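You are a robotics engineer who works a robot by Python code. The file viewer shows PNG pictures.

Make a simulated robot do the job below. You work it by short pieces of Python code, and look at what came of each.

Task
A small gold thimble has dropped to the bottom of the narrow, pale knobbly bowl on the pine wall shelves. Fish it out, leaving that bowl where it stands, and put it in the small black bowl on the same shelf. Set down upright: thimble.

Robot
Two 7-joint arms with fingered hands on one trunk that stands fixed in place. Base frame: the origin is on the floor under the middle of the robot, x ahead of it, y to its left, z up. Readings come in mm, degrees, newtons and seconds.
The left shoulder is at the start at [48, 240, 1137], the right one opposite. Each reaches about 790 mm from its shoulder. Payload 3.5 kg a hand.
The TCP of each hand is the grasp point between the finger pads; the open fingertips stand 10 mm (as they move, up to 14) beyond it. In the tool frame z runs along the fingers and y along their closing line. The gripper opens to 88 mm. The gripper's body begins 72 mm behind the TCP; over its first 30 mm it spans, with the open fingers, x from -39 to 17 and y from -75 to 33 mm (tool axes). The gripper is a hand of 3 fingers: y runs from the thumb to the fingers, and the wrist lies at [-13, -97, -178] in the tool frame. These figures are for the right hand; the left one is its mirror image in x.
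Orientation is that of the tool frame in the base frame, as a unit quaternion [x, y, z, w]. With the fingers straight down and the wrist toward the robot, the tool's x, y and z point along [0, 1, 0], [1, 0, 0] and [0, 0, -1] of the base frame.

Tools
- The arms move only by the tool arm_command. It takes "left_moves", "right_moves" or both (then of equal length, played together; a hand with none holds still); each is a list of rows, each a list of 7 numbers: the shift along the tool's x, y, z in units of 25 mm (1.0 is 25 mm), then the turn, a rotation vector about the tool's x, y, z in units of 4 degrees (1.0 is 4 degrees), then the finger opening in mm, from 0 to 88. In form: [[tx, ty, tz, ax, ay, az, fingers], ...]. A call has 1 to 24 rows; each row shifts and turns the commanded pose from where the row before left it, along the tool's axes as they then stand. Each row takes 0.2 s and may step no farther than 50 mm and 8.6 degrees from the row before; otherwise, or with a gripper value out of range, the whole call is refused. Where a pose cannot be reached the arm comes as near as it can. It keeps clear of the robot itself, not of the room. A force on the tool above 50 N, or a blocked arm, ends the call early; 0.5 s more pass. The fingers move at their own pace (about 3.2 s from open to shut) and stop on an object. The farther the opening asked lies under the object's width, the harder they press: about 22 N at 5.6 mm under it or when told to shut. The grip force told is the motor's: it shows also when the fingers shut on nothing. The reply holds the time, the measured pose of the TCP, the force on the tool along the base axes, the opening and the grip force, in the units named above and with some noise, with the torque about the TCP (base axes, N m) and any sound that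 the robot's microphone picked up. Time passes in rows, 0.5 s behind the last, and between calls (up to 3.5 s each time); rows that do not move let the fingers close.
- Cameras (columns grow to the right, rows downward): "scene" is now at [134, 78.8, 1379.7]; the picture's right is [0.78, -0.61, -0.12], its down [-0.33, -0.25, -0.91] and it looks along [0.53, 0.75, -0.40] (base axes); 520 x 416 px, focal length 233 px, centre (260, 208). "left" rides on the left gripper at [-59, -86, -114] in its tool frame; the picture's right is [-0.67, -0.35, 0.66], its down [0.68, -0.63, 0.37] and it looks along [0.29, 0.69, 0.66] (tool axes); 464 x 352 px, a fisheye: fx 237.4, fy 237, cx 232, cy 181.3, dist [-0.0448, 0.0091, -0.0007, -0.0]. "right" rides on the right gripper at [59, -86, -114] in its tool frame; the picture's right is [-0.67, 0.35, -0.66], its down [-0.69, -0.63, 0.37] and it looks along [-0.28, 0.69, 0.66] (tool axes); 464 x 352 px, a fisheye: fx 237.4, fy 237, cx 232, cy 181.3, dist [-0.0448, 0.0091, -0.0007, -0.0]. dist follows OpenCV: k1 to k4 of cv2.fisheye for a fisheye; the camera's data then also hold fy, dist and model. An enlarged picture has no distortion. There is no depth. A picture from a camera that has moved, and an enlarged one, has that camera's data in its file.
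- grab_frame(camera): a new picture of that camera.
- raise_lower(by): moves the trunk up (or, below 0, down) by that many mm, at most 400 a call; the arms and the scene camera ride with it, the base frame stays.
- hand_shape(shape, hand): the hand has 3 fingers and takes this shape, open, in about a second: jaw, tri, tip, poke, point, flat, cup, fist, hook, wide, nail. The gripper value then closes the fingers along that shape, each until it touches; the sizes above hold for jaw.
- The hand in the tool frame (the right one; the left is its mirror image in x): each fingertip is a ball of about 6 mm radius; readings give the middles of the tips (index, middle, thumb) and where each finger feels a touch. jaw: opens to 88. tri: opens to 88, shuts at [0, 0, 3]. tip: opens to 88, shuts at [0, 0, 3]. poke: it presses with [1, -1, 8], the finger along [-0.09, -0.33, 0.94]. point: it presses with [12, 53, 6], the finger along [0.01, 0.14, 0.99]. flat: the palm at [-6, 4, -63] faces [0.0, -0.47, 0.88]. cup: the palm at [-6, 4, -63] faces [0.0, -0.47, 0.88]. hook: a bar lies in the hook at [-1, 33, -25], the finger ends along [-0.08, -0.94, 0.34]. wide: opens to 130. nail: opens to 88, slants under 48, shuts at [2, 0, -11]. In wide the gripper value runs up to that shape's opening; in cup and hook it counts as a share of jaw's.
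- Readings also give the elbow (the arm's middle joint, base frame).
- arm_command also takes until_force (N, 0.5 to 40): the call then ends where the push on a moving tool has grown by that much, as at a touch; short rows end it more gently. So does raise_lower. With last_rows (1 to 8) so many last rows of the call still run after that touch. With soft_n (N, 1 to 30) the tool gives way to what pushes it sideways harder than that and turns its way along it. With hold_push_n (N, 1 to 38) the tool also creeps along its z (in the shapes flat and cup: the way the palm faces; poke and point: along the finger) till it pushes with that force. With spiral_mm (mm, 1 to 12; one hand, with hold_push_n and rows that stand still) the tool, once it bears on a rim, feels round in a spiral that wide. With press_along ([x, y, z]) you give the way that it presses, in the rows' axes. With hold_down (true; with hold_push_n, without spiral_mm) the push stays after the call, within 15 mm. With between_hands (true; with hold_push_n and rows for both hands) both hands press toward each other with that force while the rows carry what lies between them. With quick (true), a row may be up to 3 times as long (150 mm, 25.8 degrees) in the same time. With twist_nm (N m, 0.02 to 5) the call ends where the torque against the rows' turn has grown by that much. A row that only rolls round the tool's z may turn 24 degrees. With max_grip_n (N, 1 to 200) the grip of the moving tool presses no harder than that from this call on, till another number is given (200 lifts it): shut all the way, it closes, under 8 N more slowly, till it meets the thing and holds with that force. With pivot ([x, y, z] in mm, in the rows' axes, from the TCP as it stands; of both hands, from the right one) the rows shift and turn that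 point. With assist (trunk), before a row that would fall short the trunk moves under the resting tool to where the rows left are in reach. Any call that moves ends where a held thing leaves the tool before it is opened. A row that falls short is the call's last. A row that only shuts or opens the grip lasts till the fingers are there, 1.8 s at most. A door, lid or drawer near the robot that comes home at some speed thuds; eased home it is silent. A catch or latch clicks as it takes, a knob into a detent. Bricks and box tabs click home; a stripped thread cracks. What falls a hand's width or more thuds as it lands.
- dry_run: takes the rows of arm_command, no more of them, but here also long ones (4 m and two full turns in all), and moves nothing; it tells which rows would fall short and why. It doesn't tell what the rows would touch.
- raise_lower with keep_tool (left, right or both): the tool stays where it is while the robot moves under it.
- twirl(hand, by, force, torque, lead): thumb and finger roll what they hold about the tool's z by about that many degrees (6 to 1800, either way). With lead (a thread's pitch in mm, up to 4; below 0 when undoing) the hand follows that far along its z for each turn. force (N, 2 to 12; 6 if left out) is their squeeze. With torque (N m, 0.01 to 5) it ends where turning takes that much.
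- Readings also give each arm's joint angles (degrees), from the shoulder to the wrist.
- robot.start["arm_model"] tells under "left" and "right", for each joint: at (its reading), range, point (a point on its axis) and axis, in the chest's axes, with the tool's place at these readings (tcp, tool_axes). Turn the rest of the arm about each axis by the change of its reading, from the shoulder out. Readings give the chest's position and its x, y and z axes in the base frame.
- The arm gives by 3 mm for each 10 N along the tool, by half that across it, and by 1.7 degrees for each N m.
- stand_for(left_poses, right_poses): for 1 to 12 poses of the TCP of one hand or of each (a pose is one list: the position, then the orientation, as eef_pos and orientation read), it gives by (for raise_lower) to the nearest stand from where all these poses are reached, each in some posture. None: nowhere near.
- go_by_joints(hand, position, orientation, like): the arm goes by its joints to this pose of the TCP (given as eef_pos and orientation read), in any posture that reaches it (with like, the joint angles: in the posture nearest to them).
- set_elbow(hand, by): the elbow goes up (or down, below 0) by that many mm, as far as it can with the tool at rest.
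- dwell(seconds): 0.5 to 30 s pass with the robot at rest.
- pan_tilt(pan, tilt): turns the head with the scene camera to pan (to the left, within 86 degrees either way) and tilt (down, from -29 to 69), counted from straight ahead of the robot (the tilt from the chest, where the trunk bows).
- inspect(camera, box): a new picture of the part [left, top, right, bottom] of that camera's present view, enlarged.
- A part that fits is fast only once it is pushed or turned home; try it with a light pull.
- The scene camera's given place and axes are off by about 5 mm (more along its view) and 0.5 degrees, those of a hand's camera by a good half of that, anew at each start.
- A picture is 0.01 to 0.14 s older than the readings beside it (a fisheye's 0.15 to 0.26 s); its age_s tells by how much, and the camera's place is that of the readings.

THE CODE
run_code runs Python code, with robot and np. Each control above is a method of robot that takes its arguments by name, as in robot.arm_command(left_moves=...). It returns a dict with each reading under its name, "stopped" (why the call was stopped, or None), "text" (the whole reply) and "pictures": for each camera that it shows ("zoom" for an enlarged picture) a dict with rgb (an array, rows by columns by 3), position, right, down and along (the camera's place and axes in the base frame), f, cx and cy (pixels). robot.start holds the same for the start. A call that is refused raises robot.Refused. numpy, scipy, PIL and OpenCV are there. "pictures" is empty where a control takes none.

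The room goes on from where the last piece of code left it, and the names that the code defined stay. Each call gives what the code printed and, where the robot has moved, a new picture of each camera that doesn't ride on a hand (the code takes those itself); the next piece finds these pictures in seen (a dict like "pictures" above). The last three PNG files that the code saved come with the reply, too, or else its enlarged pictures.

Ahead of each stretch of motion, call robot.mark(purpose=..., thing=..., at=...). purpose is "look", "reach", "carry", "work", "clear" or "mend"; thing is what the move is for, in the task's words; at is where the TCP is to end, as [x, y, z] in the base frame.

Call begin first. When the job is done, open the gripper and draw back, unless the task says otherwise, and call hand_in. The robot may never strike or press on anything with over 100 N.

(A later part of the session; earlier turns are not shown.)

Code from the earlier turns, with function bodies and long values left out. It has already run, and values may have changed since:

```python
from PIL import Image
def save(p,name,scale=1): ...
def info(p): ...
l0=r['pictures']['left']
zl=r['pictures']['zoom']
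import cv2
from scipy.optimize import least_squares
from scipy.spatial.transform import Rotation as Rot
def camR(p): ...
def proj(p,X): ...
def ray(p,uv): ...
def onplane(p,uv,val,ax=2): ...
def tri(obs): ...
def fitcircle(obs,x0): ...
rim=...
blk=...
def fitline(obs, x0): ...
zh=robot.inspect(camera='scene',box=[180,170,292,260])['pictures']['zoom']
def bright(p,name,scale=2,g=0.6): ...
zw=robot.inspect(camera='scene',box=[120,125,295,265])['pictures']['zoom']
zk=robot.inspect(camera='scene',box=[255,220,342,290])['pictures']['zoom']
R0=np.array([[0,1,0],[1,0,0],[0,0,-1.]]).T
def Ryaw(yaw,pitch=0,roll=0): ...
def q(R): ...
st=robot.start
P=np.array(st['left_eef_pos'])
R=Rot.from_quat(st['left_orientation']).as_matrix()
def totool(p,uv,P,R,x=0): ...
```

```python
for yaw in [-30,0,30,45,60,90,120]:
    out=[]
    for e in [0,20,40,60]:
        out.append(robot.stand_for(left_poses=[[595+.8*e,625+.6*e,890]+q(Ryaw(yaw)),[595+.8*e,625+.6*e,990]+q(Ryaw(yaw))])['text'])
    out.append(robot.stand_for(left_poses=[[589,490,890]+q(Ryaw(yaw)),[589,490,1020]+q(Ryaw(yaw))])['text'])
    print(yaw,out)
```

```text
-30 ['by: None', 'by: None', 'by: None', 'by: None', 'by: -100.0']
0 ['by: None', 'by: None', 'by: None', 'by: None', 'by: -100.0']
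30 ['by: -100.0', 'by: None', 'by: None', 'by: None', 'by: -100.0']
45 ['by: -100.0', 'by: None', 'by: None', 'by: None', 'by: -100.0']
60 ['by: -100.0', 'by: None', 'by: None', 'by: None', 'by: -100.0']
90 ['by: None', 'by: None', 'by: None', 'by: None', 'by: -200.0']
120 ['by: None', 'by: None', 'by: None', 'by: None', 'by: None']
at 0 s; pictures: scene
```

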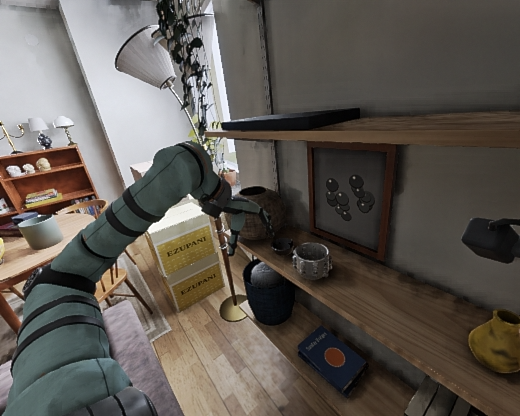

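```python
am=robot.start['arm_model']['left']
def fk(qd,chest_p,chest_ax):
    T=np.eye(4); pts=[]
    for i in range(7):
        p=np.array(am['point'][i]); a=np.array(am['axis'][i]); a=a/np.linalg.norm(a)
        pts.append(T[:3,:3]@p+T[:3,3])
        Rr=Rot.from_rotvec(a*np.radians(qd[i]-am['at'][i])).as_matrix(); M=np.eye(4); M[:3,:3]=Rr; M[:3,3]=p-Rr@p; T=T@M
    C=np.array(chest_ax).T; cp=np.array(chest_p)
    return cp+C@(T[:3,:3]@np.array(am['tcp'])+T[:3,3]), C@T[:3,:3]@np.array(am['tool_axes']).T, np.array(pts)@C.T+cp
print(fk(am['at'],st['chest position'],st['chest axes']))
print(Ryaw(0,-10)[:,2])
for yaw,pitch in [(20,0),(35,0),(45,0),(60,0),(40,-5),(40,-10)]:
    out=[]
    for e in [-10,-5,0,5,10,15,20,30,40,50]:
        out.append((e,robot.stand_for(left_poses=[[595+.8*e,625+.6*e,895]+q(Ryaw(yaw,pitch)),[595+.8*e,625+.6*e,950]+q(Ryaw(yaw,pitch))])['by']))
    print(yaw,pitch,out)
```

```text
(array([ 347.91515,  437.57373, 1131.34265]), array([[ 8.48400000e-04,  9.99946950e-01,  1.41410000e-03],
       [ 1.00000498e+00, -9.37410000e-04,  1.17417000e-03],
       [ 1.20510000e-03,  1.41563000e-03, -9.99951880e-01]]), array([[  55.7511 ,  173.19082, 1134.94793],
       [  49.12675,  240.1951 , 1137.16098],
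       [  37.25385,  329.69172, 1134.77623],
       [  32.25345,  542.01314, 1146.71102],
       [ 108.03565,  530.50973, 1204.44679],
       [ 250.83835,  450.08427, 1309.01321],
       [ 283.98685,  450.10717, 1265.10524]]))
[ 0.17364818  0.         -0.98480775]
20 0 [(-10, -100.0), (-5, -100.0), (0, -100.0), (5, None), (10, None), (15, None), (20, None), (30, None), (40, None), (50, None)]
35 0 [(-10, -200.0), (-5, -200.0), (0, -200.0), (5, -200.0), (10, -200.0), (15, None), (20, None), (30, None), (40, None), (50, None)]
45 0 [(-10, -200.0), (-5, -200.0), (0, -200.0), (5, -200.0), (10, -200.0), (15, None), (20, None), (30, None), (40, None), (50, None)]
60 0 [(-10, -200.0), (-5, -200.0), (0, -200.0), (5, -200.0), (10, -200.0), (15, None), (20, None), (30, None), (40, None), (50, None)]
40 -5 [(-10, -200.0), (-5, -200.0), (0, -200.0), (5, -200.0), (10, -200.0), (15, -200.0), (20, -200.0), (30, -200.0), (40, None), (50, None)]
40 -10 [(-10, -200.0), (-5, -200.0), (0, -200.0), (5, -200.0), (10, -200.0), (15, -200.0), (20, -200.0), (30, -200.0), (40, -200.0), (50, -200.0)]
at 0 s; pictures: scene
```

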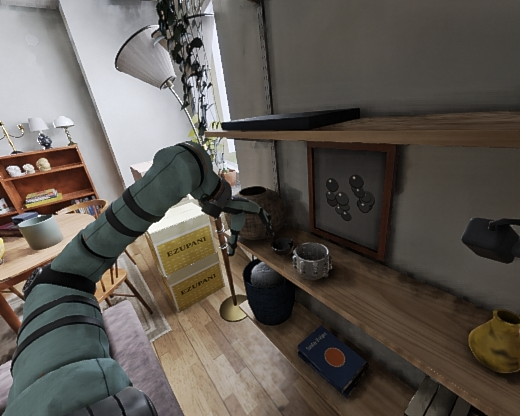

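```python
robot.mark(purpose='reach',thing='small gold thimble',at=[589,490,1030])
r=robot.raise_lower(by=-100); print(r['text']); last=r
```

```text
time_s: 1.8
left_eef_pos: [347.7, 438.8, 1029.6]
left_orientation: [0.707, 0.707, 0.001, 0.002]
left_contact_force: [0.0, 0.3, -0.3]
left_moment: [0.0, 0.0, 0.01]
left_width: 87.7
left_finger_force: 0.0
left_shape: jaw
left_fingertips: [[-5.2, 49.3, 1.5], [8.5, 49.5, 3.1], [-0.2, -50.3, 0.9]]
left_joint angles: [-34.2, 81.0, 90.6, 125.0, 134.9, -108.3, 57.6]
left_elbow: [28.8, 534.9, 1042.4]
right_eef_pos: [410.8, 35.7, 1057.2]
right_orientation: [0.707, 0.707, -0.007, -0.009]
right_contact_force: [0.3, -1.0, -0.2]
right_moment: [0.03, -0.06, 0.02]
right_width: 87.8
right_finger_force: 0.1
right_shape: jaw
right_fingertips: [[4.8, 49.4, 1.4], [-9.2, 49.8, 3.4], [-0.2, -49.7, 0.8]]
right_joint angles: [153.2, 44.9, -87.0, 113.7, -109.9, 99.7, -110.2]
right_elbow: [316.8, -264.3, 1273.5]
trunk travel left (down, up): [-117.0, 337.0]
chest position: [60.1, 0.7, 1029.8]
chest axes: [[0.9553, -0.0005, -0.2956], [0.0, 1.0, -0.0016], [0.2956, 0.0015, 0.9553]]
head pan, tilt: [52.3, 18.3]
at 2 s; pictures: scene
```

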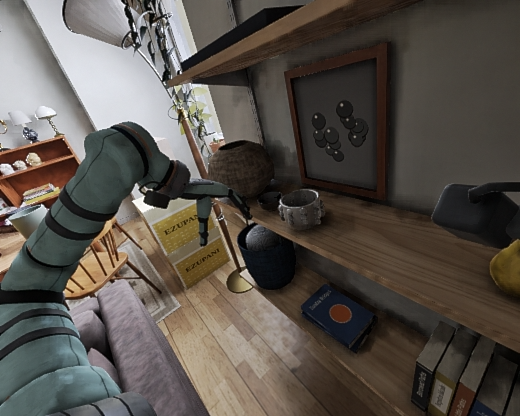

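```python
def pose(r): return np.array(r['left_eef_pos'],float), Rot.from_quat(r['left_orientation']).as_matrix()
def rows_from(P,R,poses,widths):
    rows=[]
    if np.isscalar(widths): widths=[widths]*len(poses)
    for (p,Rn),w in zip(poses,widths):
        t=R.T@(np.array(p)-P)/25; a=np.degrees(Rot.from_matrix(R.T@Rn).as_rotvec())/4
        rows.append([float(v) for v in list(t)+list(a)+[w]]); P=np.array(p,float); R=Rn
    return rows
def line(P,R,P1,R1,n,smooth=True):
    rv=Rot.from_matrix(R.T@R1).as_rotvec(); out=[]
    for i in range(1,n+1):
        s=i/n
        if smooth: s=.5-.5*np.cos(np.pi*s)
        out.append((P+(np.array(P1)-P)*s, R@Rot.from_rotvec(rv*s).as_matrix()))
    return out
def zoom(cam,X,half,name=None,g=0.7,scale=2):
    f=robot.grab_frame(camera=cam)['pictures'][cam]; u,v=proj(f,X)[0]; H,W=f['rgb'].shape[:2]
    hx=half*(1.25 if cam=='scene' else 1)
    box=[int(max(0,u-hx)),int(max(0,v-half)),int(min(W,u+hx)),int(min(H,v+half))]
    z=robot.inspect(camera=cam,box=box)['pictures']['zoom']
    if name: bright(z,name,scale,g)
    return z
s1=zoom('scene',[590,540,930],42,'s1.png'); print(info(s1))
l1=zoom('left',[590,500,930],60,'l1.png'); print(info(l1))
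r1=zoom('right',[590,500,930],45,'r1.png'); print(info(r1))
P,R=pose(last)
rows=rows_from(P,R,line(P,R,[592,492,1040],Ryaw(38),12),88)
print(robot.dry_run(left_moves=rows)['text'])
print(robot.dry_run(left_moves=rows_from(P,R,[([592,492,1040],Ryaw(38)),([592,492,895],Ryaw(38)),([592,492,995],Ryaw(38)),([598,632,960],Ryaw(38)),([598,632,895],Ryaw(38))],88))['text'])
```

```text
{'position': [212.1, 78.4, 1249.9], 'right': [0.7553, -0.6126, -0.2328], 'down': [-0.464, -0.2491, -0.8501], 'along': [0.4628, 0.7501, -0.4724], 'f': 1155.4, 'cx': 128.8, 'cy': 242.7, 'age_s': 0.018}
{'position': [260.6, 381.2, 1144.1], 'right': [-0.3482, -0.6702, -0.6554], 'down': [-0.6273, 0.6861, -0.3683], 'along': [0.6965, 0.2829, -0.6593], 'f': 825.9, 'cx': 360.1, 'cy': 341.8, 'age_s': 0.205}
{'position': [326.7, 95.2, 1174.2], 'right': [0.363, -0.6695, 0.6481], 'down': [-0.636, -0.6863, -0.3529], 'along': [0.681, -0.2841, -0.6749], 'f': 333.8, 'cx': 715.7, 'cy': 715.7, 'age_s': 0.194}
every row is in reach
left fingertips at the last pose, as now bent (base frame): [[634.0, 518.0, 1038.0], [626.0, 529.0, 1037.0], [553.0, 461.0, 1040.0]]
every row is in reach
left fingertips at the last pose, as now bent (base frame): [[639.0, 658.0, 893.0], [632.0, 669.0, 893.0], [558.0, 601.0, 895.0]]
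at 2 s; pictures: scene, s1.png, l1.png, r1.png
```

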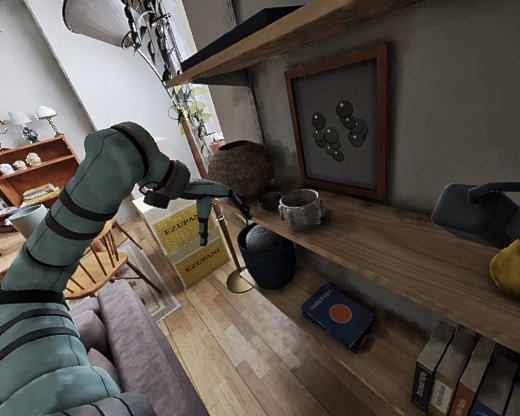

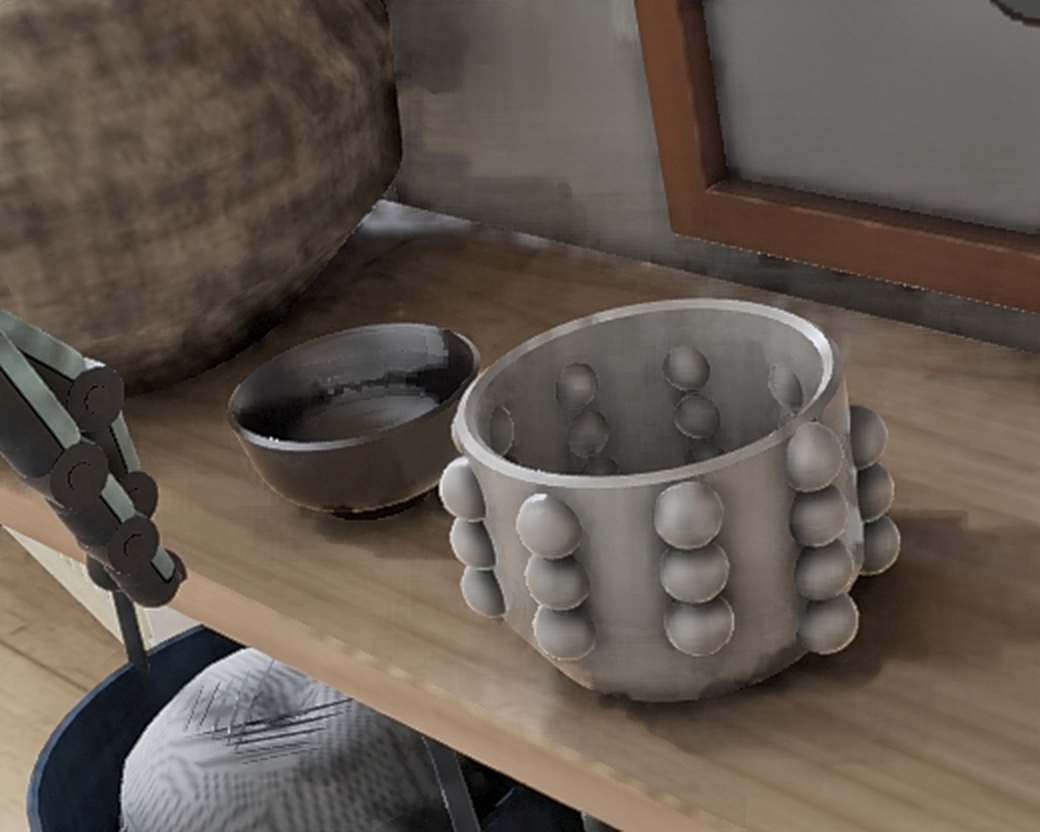

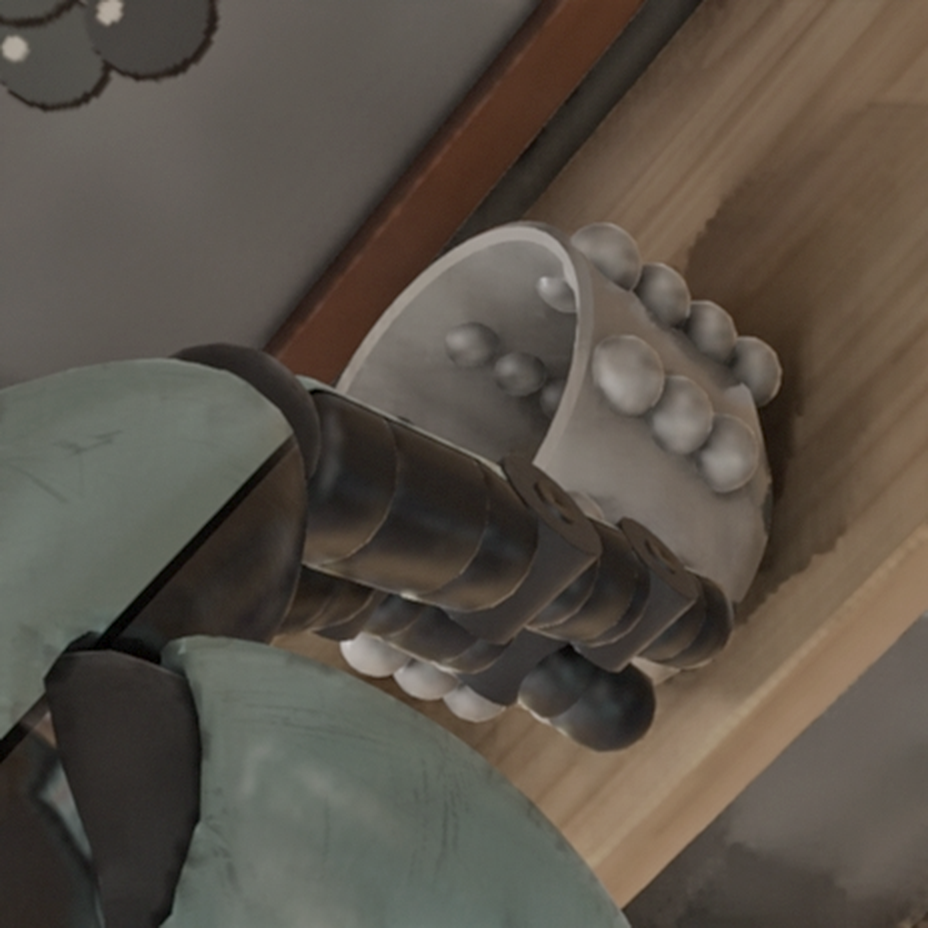

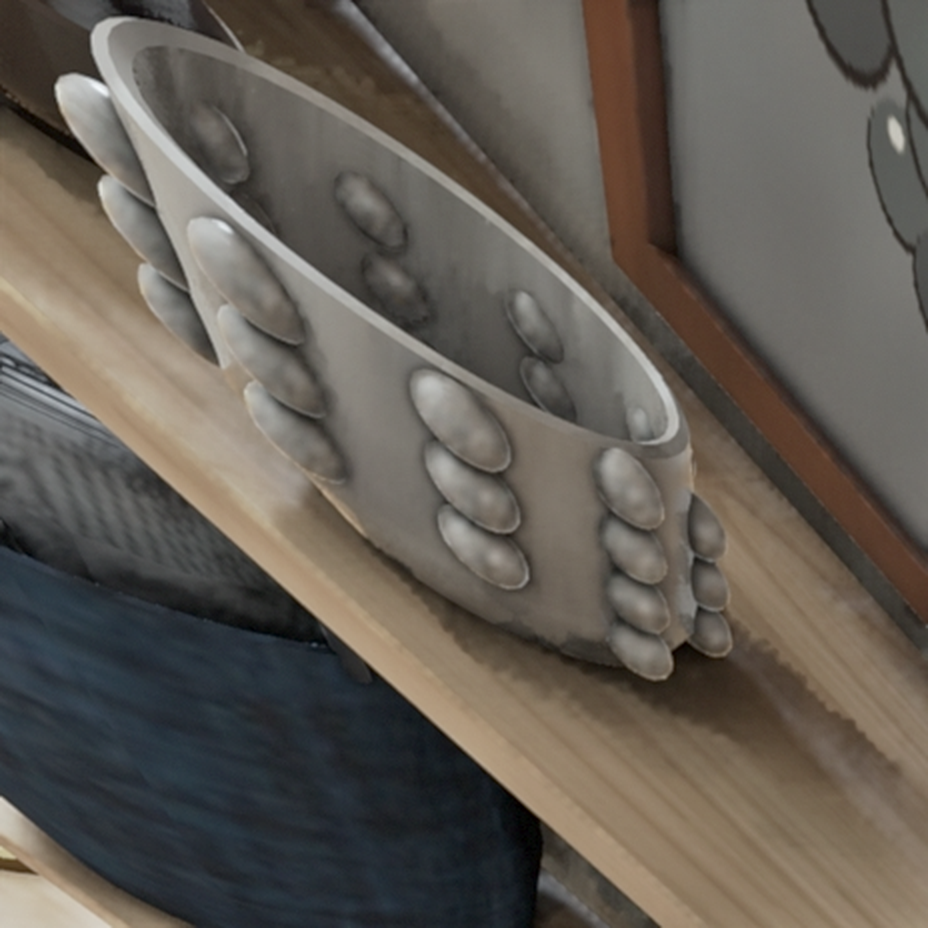

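```python
P,R=pose(last)
robot.mark(purpose='reach',thing='small gold thimble',at=[592,492,1035])
last=robot.arm_command(left_moves=rows_from(P,R,line(P,R,[592,492,1035],Ryaw(38),12),88)); print(last['text'])
h2=last
l2f=robot.grab_frame(camera='left')['pictures']['left']; bright(l2f,'l2f.png')
l2=zoom('left',[590,490,930],75,'l2.png'); print(info(l2))
s2=zoom('scene',[590,490,1010],75,'s2.png'); print(info(s2))
```

```text
time_s: 5.5
left_eef_pos: [593.1, 491.0, 1034.6]
left_orientation: [0.44, 0.898, 0.001, -0.004]
left_contact_force: [-0.4, -0.2, 0.1]
left_moment: [-0.01, -0.01, -0.02]
left_width: 87.6
left_finger_force: 0.0
left_shape: jaw
left_fingertips: [[-5.2, 49.3, 1.5], [8.5, 49.5, 3.1], [-0.2, -50.3, 0.9]]
left_joint angles: [-42.7, 127.7, 71.1, 74.6, 111.9, -90.3, 78.0]
left_elbow: [227.9, 472.8, 1155.6]
right_eef_pos: [411.5, 36.2, 1054.6]
right_orientation: [0.708, 0.706, -0.007, -0.009]
right_contact_force: [0.0, 0.2, 0.3]
right_moment: [-0.05, -0.01, 0.01]
right_width: 87.8
right_finger_force: 0.0
right_shape: jaw
right_fingertips: [[4.8, 49.4, 1.4], [-9.2, 49.8, 3.4], [-0.2, -49.7, 0.8]]
right_joint angles: [153.3, 44.8, -87.0, 113.7, -109.9, 99.8, -110.2]
right_elbow: [316.7, -264.9, 1273.0]
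left joints allow a turn about the tool's z of: [80.0, -50.0]
trunk travel left (down, up): [-117.0, 337.0]
chest position: [63.8, 1.2, 1028.6]
chest axes: [[0.9545, -0.0005, -0.2982], [0.0, 1.0, -0.0015], [0.2982, 0.0015, 0.9545]]
head pan, tilt: [52.3, 18.3]
{'position': [560.4, 392.0, 1148.6], 'right': [0.1316, -0.7404, -0.6591], 'down': [-0.9195, 0.1573, -0.3603], 'along': [0.3705, 0.6535, -0.66], 'f': 509.7, 'cx': -0.2, 'cy': 22.9, 'age_s': 0.197}
{'position': [214.4, 78.3, 1248.5], 'right': [0.7547, -0.6126, -0.2349], 'down': [-0.4663, -0.2491, -0.8488], 'along': [0.4615, 0.7502, -0.4736], 'f': 647.0, 'cx': 167.1, 'cy': 291.2, 'age_s': 0.044}
at 5 s; pictures: scene, l2f.png, l2.png, s2.png
```

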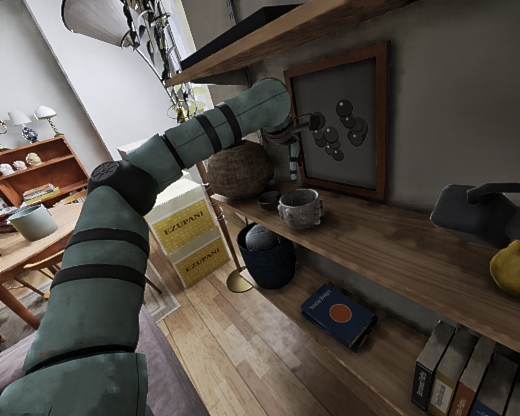

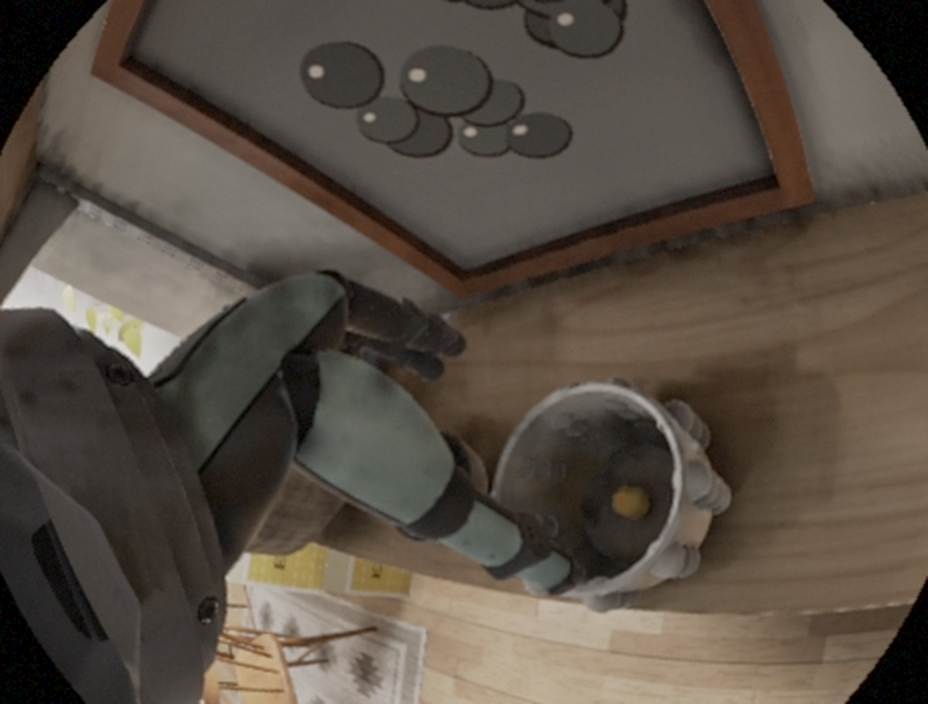

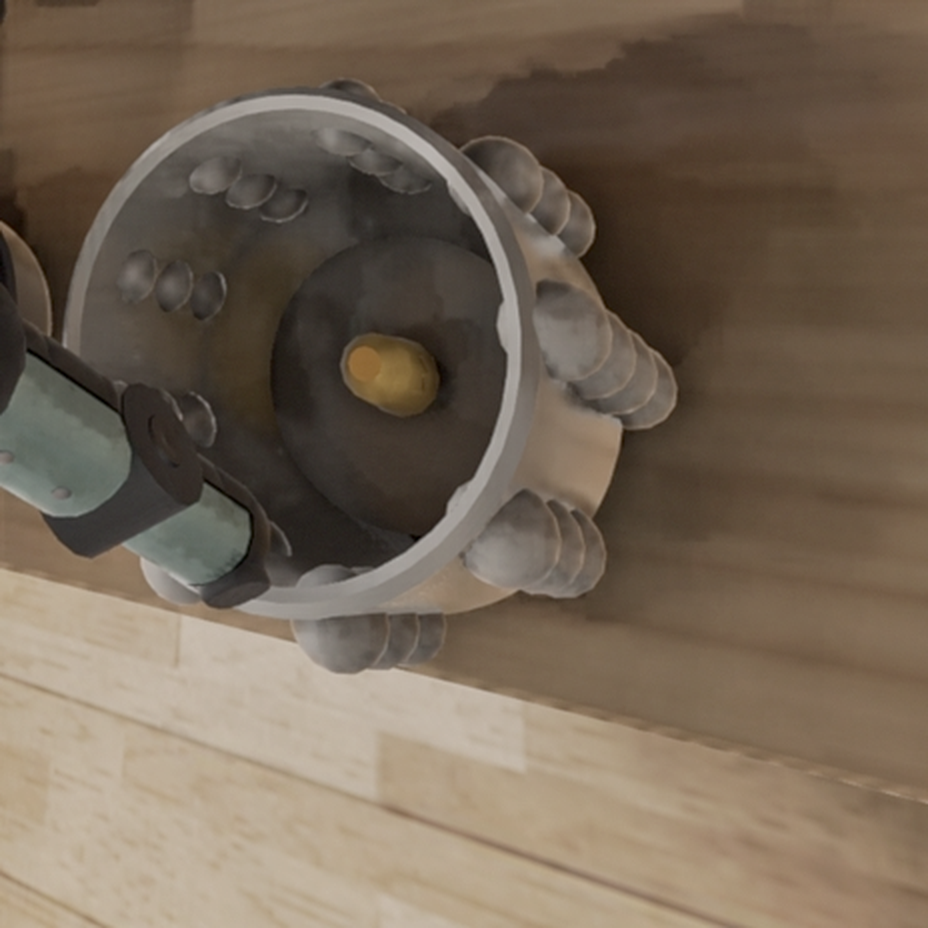

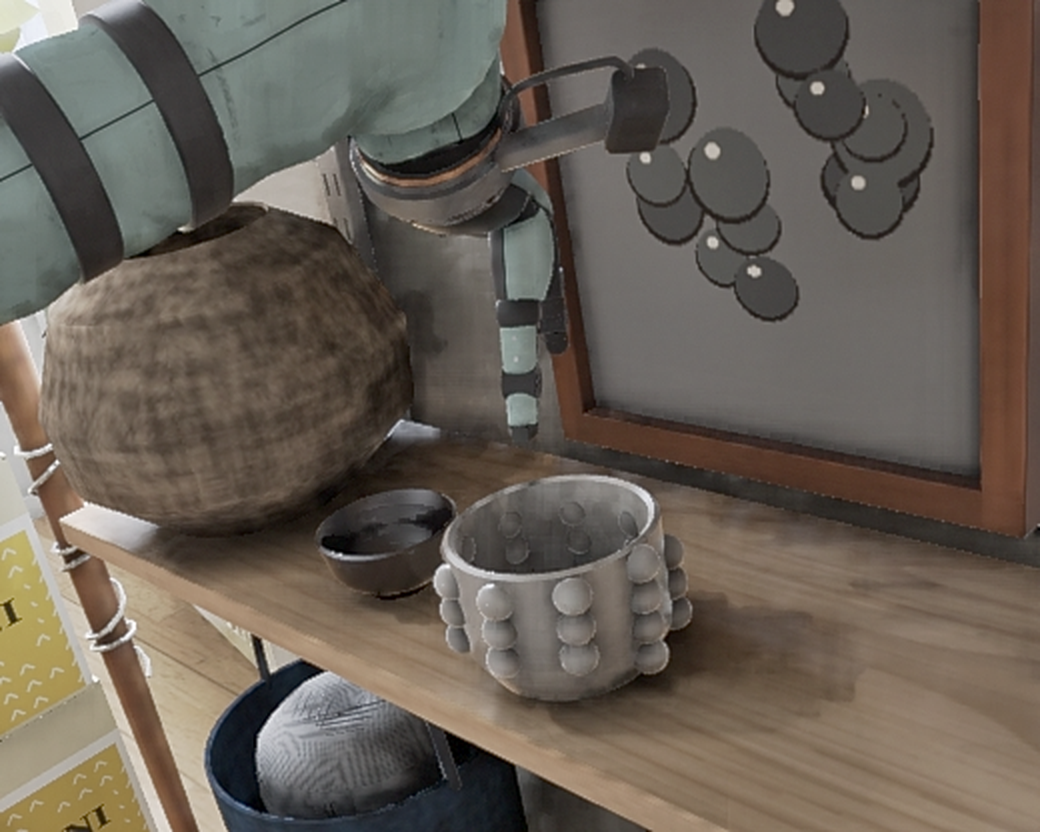

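```python
Xt=onplane(l2,(195,187),895); print(Xt)
l2t=zoom('left',Xt,36,'l2t.png',0.6); print(info(l2t))
l2r=zoom('left',[592,492,940],62,'l2r.png',0.7); print(info(l2r))
P,R=pose(h2)
tips=P+np.array(h2['left_fingertips'])@R.T
l2g=zoom('left',(tips[0]+tips[1])/4+tips[2]/2+[0,0,0],85); 
def overlay(p,name,pts=(),circles=(),g=0.6,scale=2):
    a=(255*(p['rgb']/255.)**g).astype(np.uint8); a=cv2.resize(a,None,fx=scale,fy=scale,interpolation=cv2.INTER_CUBIC)
    for X,rad in pts:
        o=np.array(p['position']); d=np.array(X)-o; d/=np.linalg.norm(d); e1=np.cross(d,[0,0,1.]); e1/=np.linalg.norm(e1); e2=np.cross(d,e1)
        t=np.linspace(0,2*np.pi,60); uv=proj(p,np.array(X)+rad*(np.outer(np.cos(t),e1)+np.outer(np.sin(t),e2)))*scale-.5
        cv2.polylines(a,[np.round(uv*16).astype(np.int32)],True,(255,0,0),1,cv2.LINE_AA,4)
    for c in circles:
        t=np.linspace(0,2*np.pi,120); uv=proj(p,np.c_[c[0]+c[3]*np.cos(t),c[1]+c[3]*np.sin(t),c[2]+0*t])*scale-.5
        cv2.polylines(a,[np.round(uv*16).astype(np.int32)],True,(0,255,0),1,cv2.LINE_AA,4)
    Image.fromarray(a).save(name)
overlay(l2g,'l2g.png',[(t,6) for t in tips])
```

```text
[591.19010586 495.71501143 895.        ]
{'position': [560.4, 392.0, 1148.6], 'right': [0.1316, -0.7404, -0.6591], 'down': [-0.9195, 0.1573, -0.3603], 'along': [0.3705, 0.6535, -0.66], 'f': 1141.0, 'cx': -231.2, 'cy': -160.3, 'age_s': 0.197}
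{'position': [560.4, 392.0, 1148.6], 'right': [0.1316, -0.7404, -0.6591], 'down': [-0.9195, 0.1573, -0.3603], 'along': [0.3705, 0.6535, -0.66], 'f': 669.6, 'cx': -22.7, 'cy': -2.8, 'age_s': 0.197}
at 5 s; pictures: l2t.png, l2r.png, l2g.png
```

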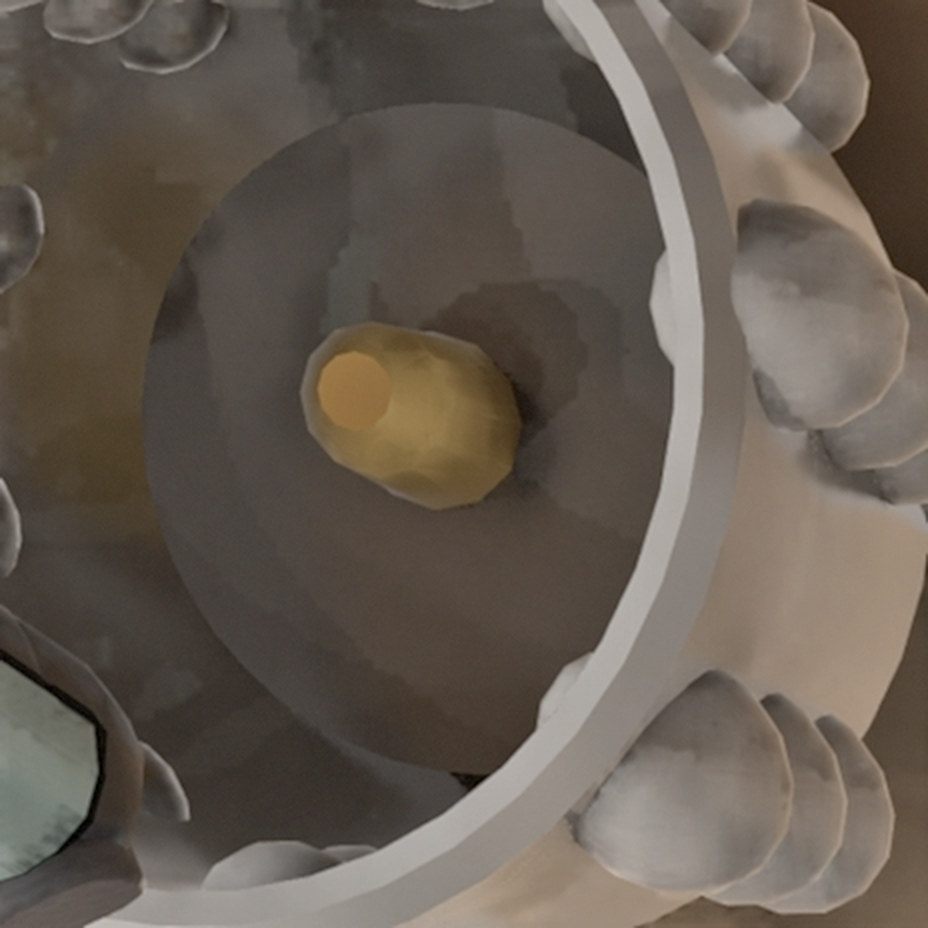

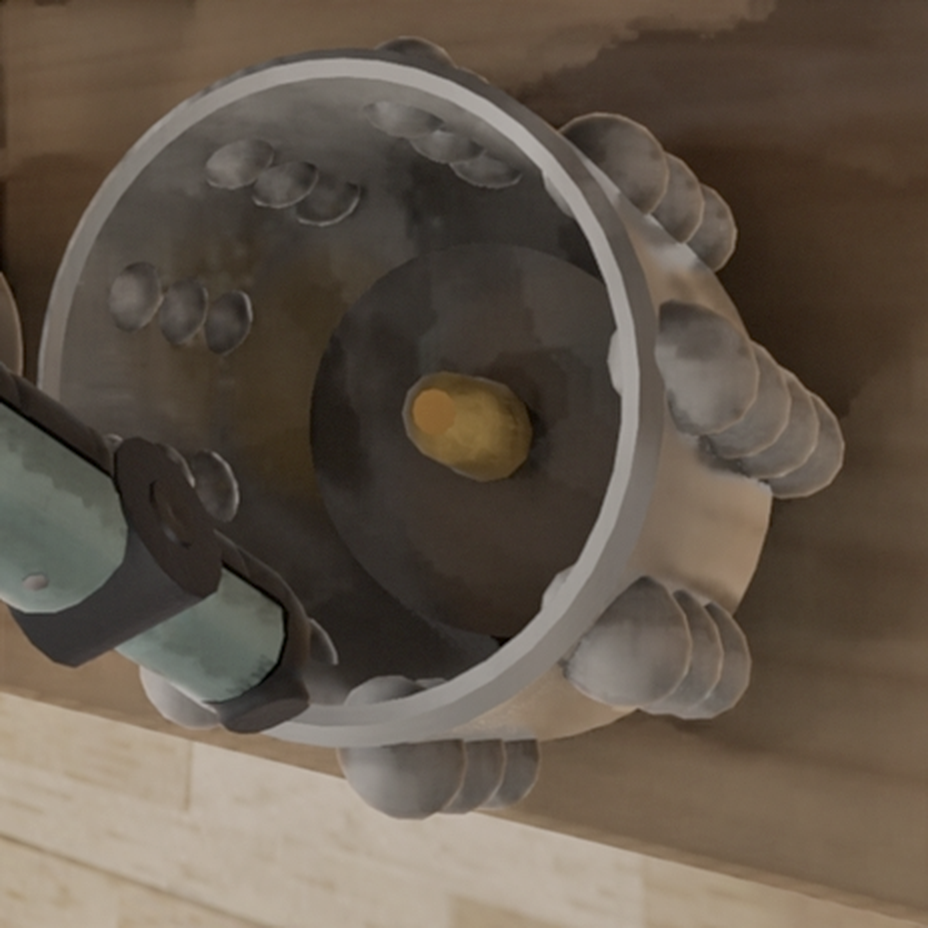

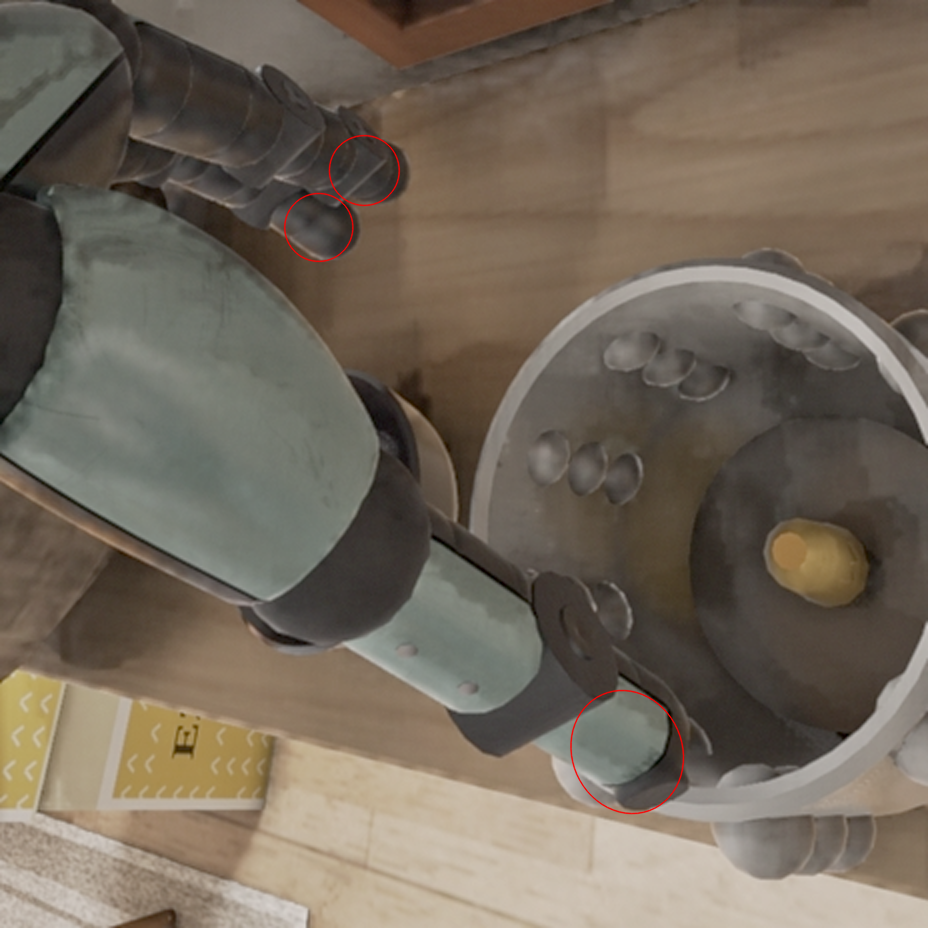

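```python
def adj(p,e):
    Rc=camR(p); U,_,Vt=np.linalg.svd(Rc); Rc=U@Vt; Rn=Rot.from_rotvec(np.radians(e[3:])).as_matrix()@Rc
    d=dict(p); d['position']=np.array(p['position'])+Rc.T@e[:3]; d['right'],d['down'],d['along']=Rn; return d
def circres(p,pts,c):
    t=np.linspace(0,2*np.pi,721); X=np.c_[c[0]+c[3]*np.cos(t),c[1]+c[3]*np.sin(t),c[2]+0*t]; uv=proj(p,X); out=[]
    dep=(np.array(c[:3])-p['position'])@np.array(p['along'])
    for a in pts:
        i=np.argmin(((uv[:-1]-a)**2).sum(1)); tg=uv[i+1]-uv[i-1 if i else -2]; tg/=np.linalg.norm(tg); dd=a-uv[i]; out.append((tg[0]*dd[1]-tg[1]*dd[0])*dep/p['f'])
    return np.array(out)
h=lambda L:np.array(L,float)/2
ridge=[('L',l2r,h([(335,57),(430,70),(500,106),(580,187),(625,283),(638,400),(612,540),(560,625),(480,690),(400,721),(330,727),(200,98)])),
('L',zl,h([(390,141),(300,165),(200,240),(470,495),(400,587),(300,657),(230,680),(470,170)])),
('L',l1,h([(520,226),(450,252),(380,325),(565,390),(540,447)])),
('S',s1,h([(710,299),(600,314),(500,357),(600,477),(700,463),(790,422),(520,467),(790,313)])),
('S',zk,h([(670,266),(560,285),(790,288),(670,485),(560,461),(780,469)]))]
floorp=[('L',l2t,h([(440,103),(340,121),(240,183),(175,275),(143,410),(170,560),(250,672),(350,745),(440,772),(560,125),(635,168)]))]
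tbase=[('L',l2t,h([(505,378),(521,420),(513,466),(481,500),(438,509)]))]
ttop=[('L',l2t,h([(353,352),(318,388),(355,429),(391,392)]))]
blk2=[('S',zk,h([(335,214),(250,230),(420,229),(191,297),(467,283),(330,359),(240,342),(420,335)])),
 ('S',s1,h([(400,323),(300,346),(228,413),(480,358),(300,447),(400,424),(450,397)]))]
def solve(extra=None):
    def res(x):
        E={'L':x[:6],'S':x[6:12]}; cx,cy,zr_,rr,zf,rf,tx,ty,rb,zt,rt,bx,by,bz,br=x[12:27]
        out=[x[:3]/1.5,x[3:6]/.25,x[6:9]/5,x[9:12]/.5]
        for lst,c,w in [(ridge,(cx,cy,zr_,rr),1),(floorp,(cx,cy,zf,rf),1),(tbase,(tx,ty,zf,rb),1),(ttop,(tx,ty,zt,rt),1),(blk2,(bx,by,bz,br),1)]:
            for k,p,pts in lst: out.append(w*circres(adj(p,E[k]),pts,c))
        for k,p,uv,X,w in known:
            pp=adj(p,E[k]); dep=(X-pp['position'])@pp['along']; out.append(w*(proj(pp,X)[0]-np.array(uv)/2)*dep/p['f'])
        return np.concatenate(out)
    s=least_squares(res,np.r_[np.zeros(12),590,492,957,50,880,36,591,495,9,902,4,595,630,920,42],diff_step=None,x_scale=1.0)
    sd=np.sqrt(np.diag(np.linalg.inv(s.jac.T@s.jac)))
    print('L',np.round(s.x[:6],2),'S',np.round(s.x[6:12],2)); 
    for n,v,e in zip('cx cy zrim rrim zfloor rfloor tx ty rbase ztop rtop bx by bz br'.split(),s.x[12:],sd[12:]): print(n,round(v,1),'+-',round(e,1),end='; ')
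    print('\nrms',np.sqrt((s.fun[12:]**2).mean()),np.abs(s.fun[12:]).max()); return s.x
P0,R0_=pose(robot.start); t0=P0+np.array(robot.start['left_fingertips'])@R0_.T
P1=np.array([347.7,438.8,1029.6]); R1=Rot.from_quat([0.707,0.707,0.001,0.002]).as_matrix(); t1=P1+np.array(robot.start['left_fingertips'])@R1.T
known=[('L',l2g,(323,227),tips[1],2),('L',l1,(605,700),t1[1],2),('S',zh,(476,773),t0[2],1),('S',zh,(848,600),t0[0],1),('S',s1,(150,575),t1[0],1)]
sol=solve()
overlay(adj(l2t,sol[:6]),'o1.png',circles=[(sol[12],sol[13],sol[14],sol[15]),(sol[12],sol[13],sol[16],sol[17]),(sol[18],sol[19],sol[16],sol[20]),(sol[18],sol[19],sol[21],sol[22])])
L=adj(l2r,sol[:6])
print([round(np.hypot(*(onplane(L,uv,sol[14]-1.5)[:2]-sol[12:14])),1) for uv in h([(335,77),(200,115),(100,225),(62,350),(470,110),(570,205),(620,420),(590,540),(490,657)])])
print([np.round(onplane(L,uv,sol[14]-14)[:2]-sol[12:14],1) for uv in h([(609,360),(545,592),(385,676),(135,297),(240,163),(403,120),(548,195)])])
```

```text
L [ 0.32 -0.24 -1.62  0.25  0.42  0.28] S [-3.85 -0.39  3.03 -0.48  0.23  0.  ]
cx 590.5 +- 0.7; cy 495.7 +- 0.9; zrim 960.1 +- 1.0; rrim 49.2 +- 0.3; zfloor 890.3 +- 2.3; rfloor 35.2 +- 0.6; tx 590.4 +- 1.1; ty 495.5 +- 2.0; rbase 9.1 +- 1.4; ztop 911.6 +- 4.7; rtop 3.9 +- 0.5; bx 595.5 +- 3.8; by 636.1 +- 4.7; bz 924.6 +- 3.1; br 41.0 +- 0.5; 
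rms 0.44850171745155715 1.192725294066296
[np.float64(46.4), np.float64(47.4), np.float64(47.3), np.float64(46.8), np.float64(46.4), np.float64(46.4), np.float64(46.1), np.float64(46.4), np.float64(46.3)]
[array([  3.9, -40.7]), array([-27.5, -31.2]), array([-41.7,  -8.5]), array([12.9, 41.2]), array([36.9, 20.8]), array([42.2, -9.7]), array([ 28.1, -32.9])]
at 5 s; pictures: o1.png
```

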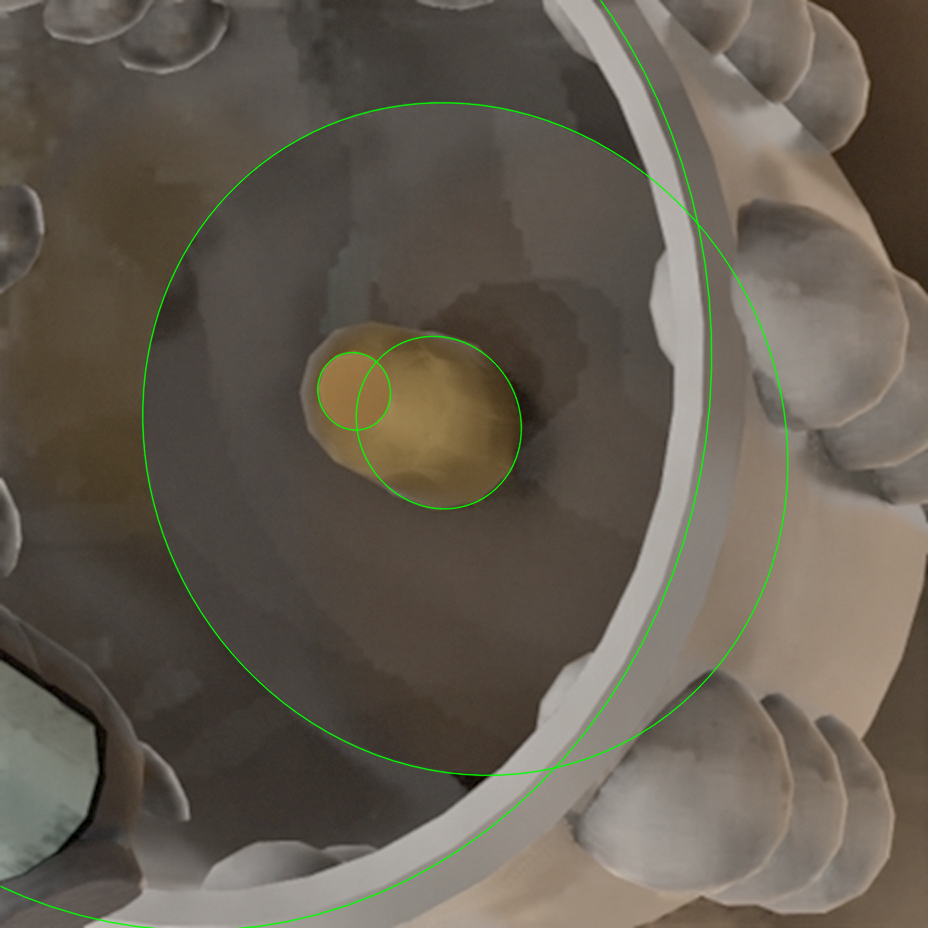

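```python
robot.mark(purpose='reach',thing='small gold thimble',at=[590.5,495.6,907])
last=robot.hand_shape(shape='tip',hand='left'); print(last['left_fingertips'],last['left_eef_pos'])
P,R=pose(last)
last=robot.arm_command(left_moves=rows_from(P,R,line(P,R,[590.5,495.6,978],Ryaw(38),10),32))
def show(r): print('\n'.join(l for l in r['text'].split('\n') if not l.startswith(('right','chest axes','head','trunk'))))
show(last); h3=last
P,R=pose(h3); tips3=P+np.array(h3['left_fingertips'])@R.T
l3f=robot.grab_frame(camera='left')['pictures']['left']
l3=zoom('left',[590.5,495.6,945],95); overlay(adj(l3,sol[:6]),'l3.png',[(t,6) for t in tips3],circles=[(sol[12],sol[13],sol[14],sol[15]),(sol[12],sol[13],sol[16],sol[17]),(sol[18],sol[19],sol[16],sol[20]),(sol[18],sol[19],sol[21],sol[22])])
s3=zoom('scene',[590,495,1000],42); overlay(adj(s3,sol[6:12]),'s3.png',[(t,6) for t in tips3])
bright(l3f,'l3f.png')
```

```text
[[-1.4, 48.8, 1.5], [7.0, -3.4, -38.7], [-0.2, -50.3, 0.9]] [593.4, 491.0, 1034.5]
time_s: 8.7
left_eef_pos: [589.3, 495.9, 978.0]
left_orientation: [0.436, 0.9, -0.001, 0.0]
left_contact_force: [0.5, -0.2, 0.8]
left_moment: [-0.01, -0.01, 0.01]
left_width: 32.6
left_finger_force: 0.2
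left_shape: tip
left_fingertips: [[-0.6, 22.1, 3.2], [6.7, -2.5, -39.6], [0.4, -21.9, 2.1]]
left_joint angles: [-46.3, 124.7, 67.1, 81.4, 106.1, -81.1, 80.5]
left_elbow: [218.5, 485.1, 1145.8]
left joints allow a turn about the tool's z of: [70.0, -60.0]
chest position: [64.0, 1.2, 1028.6]
at 9 s; pictures: scene, l3.png, s3.png, l3f.png
```

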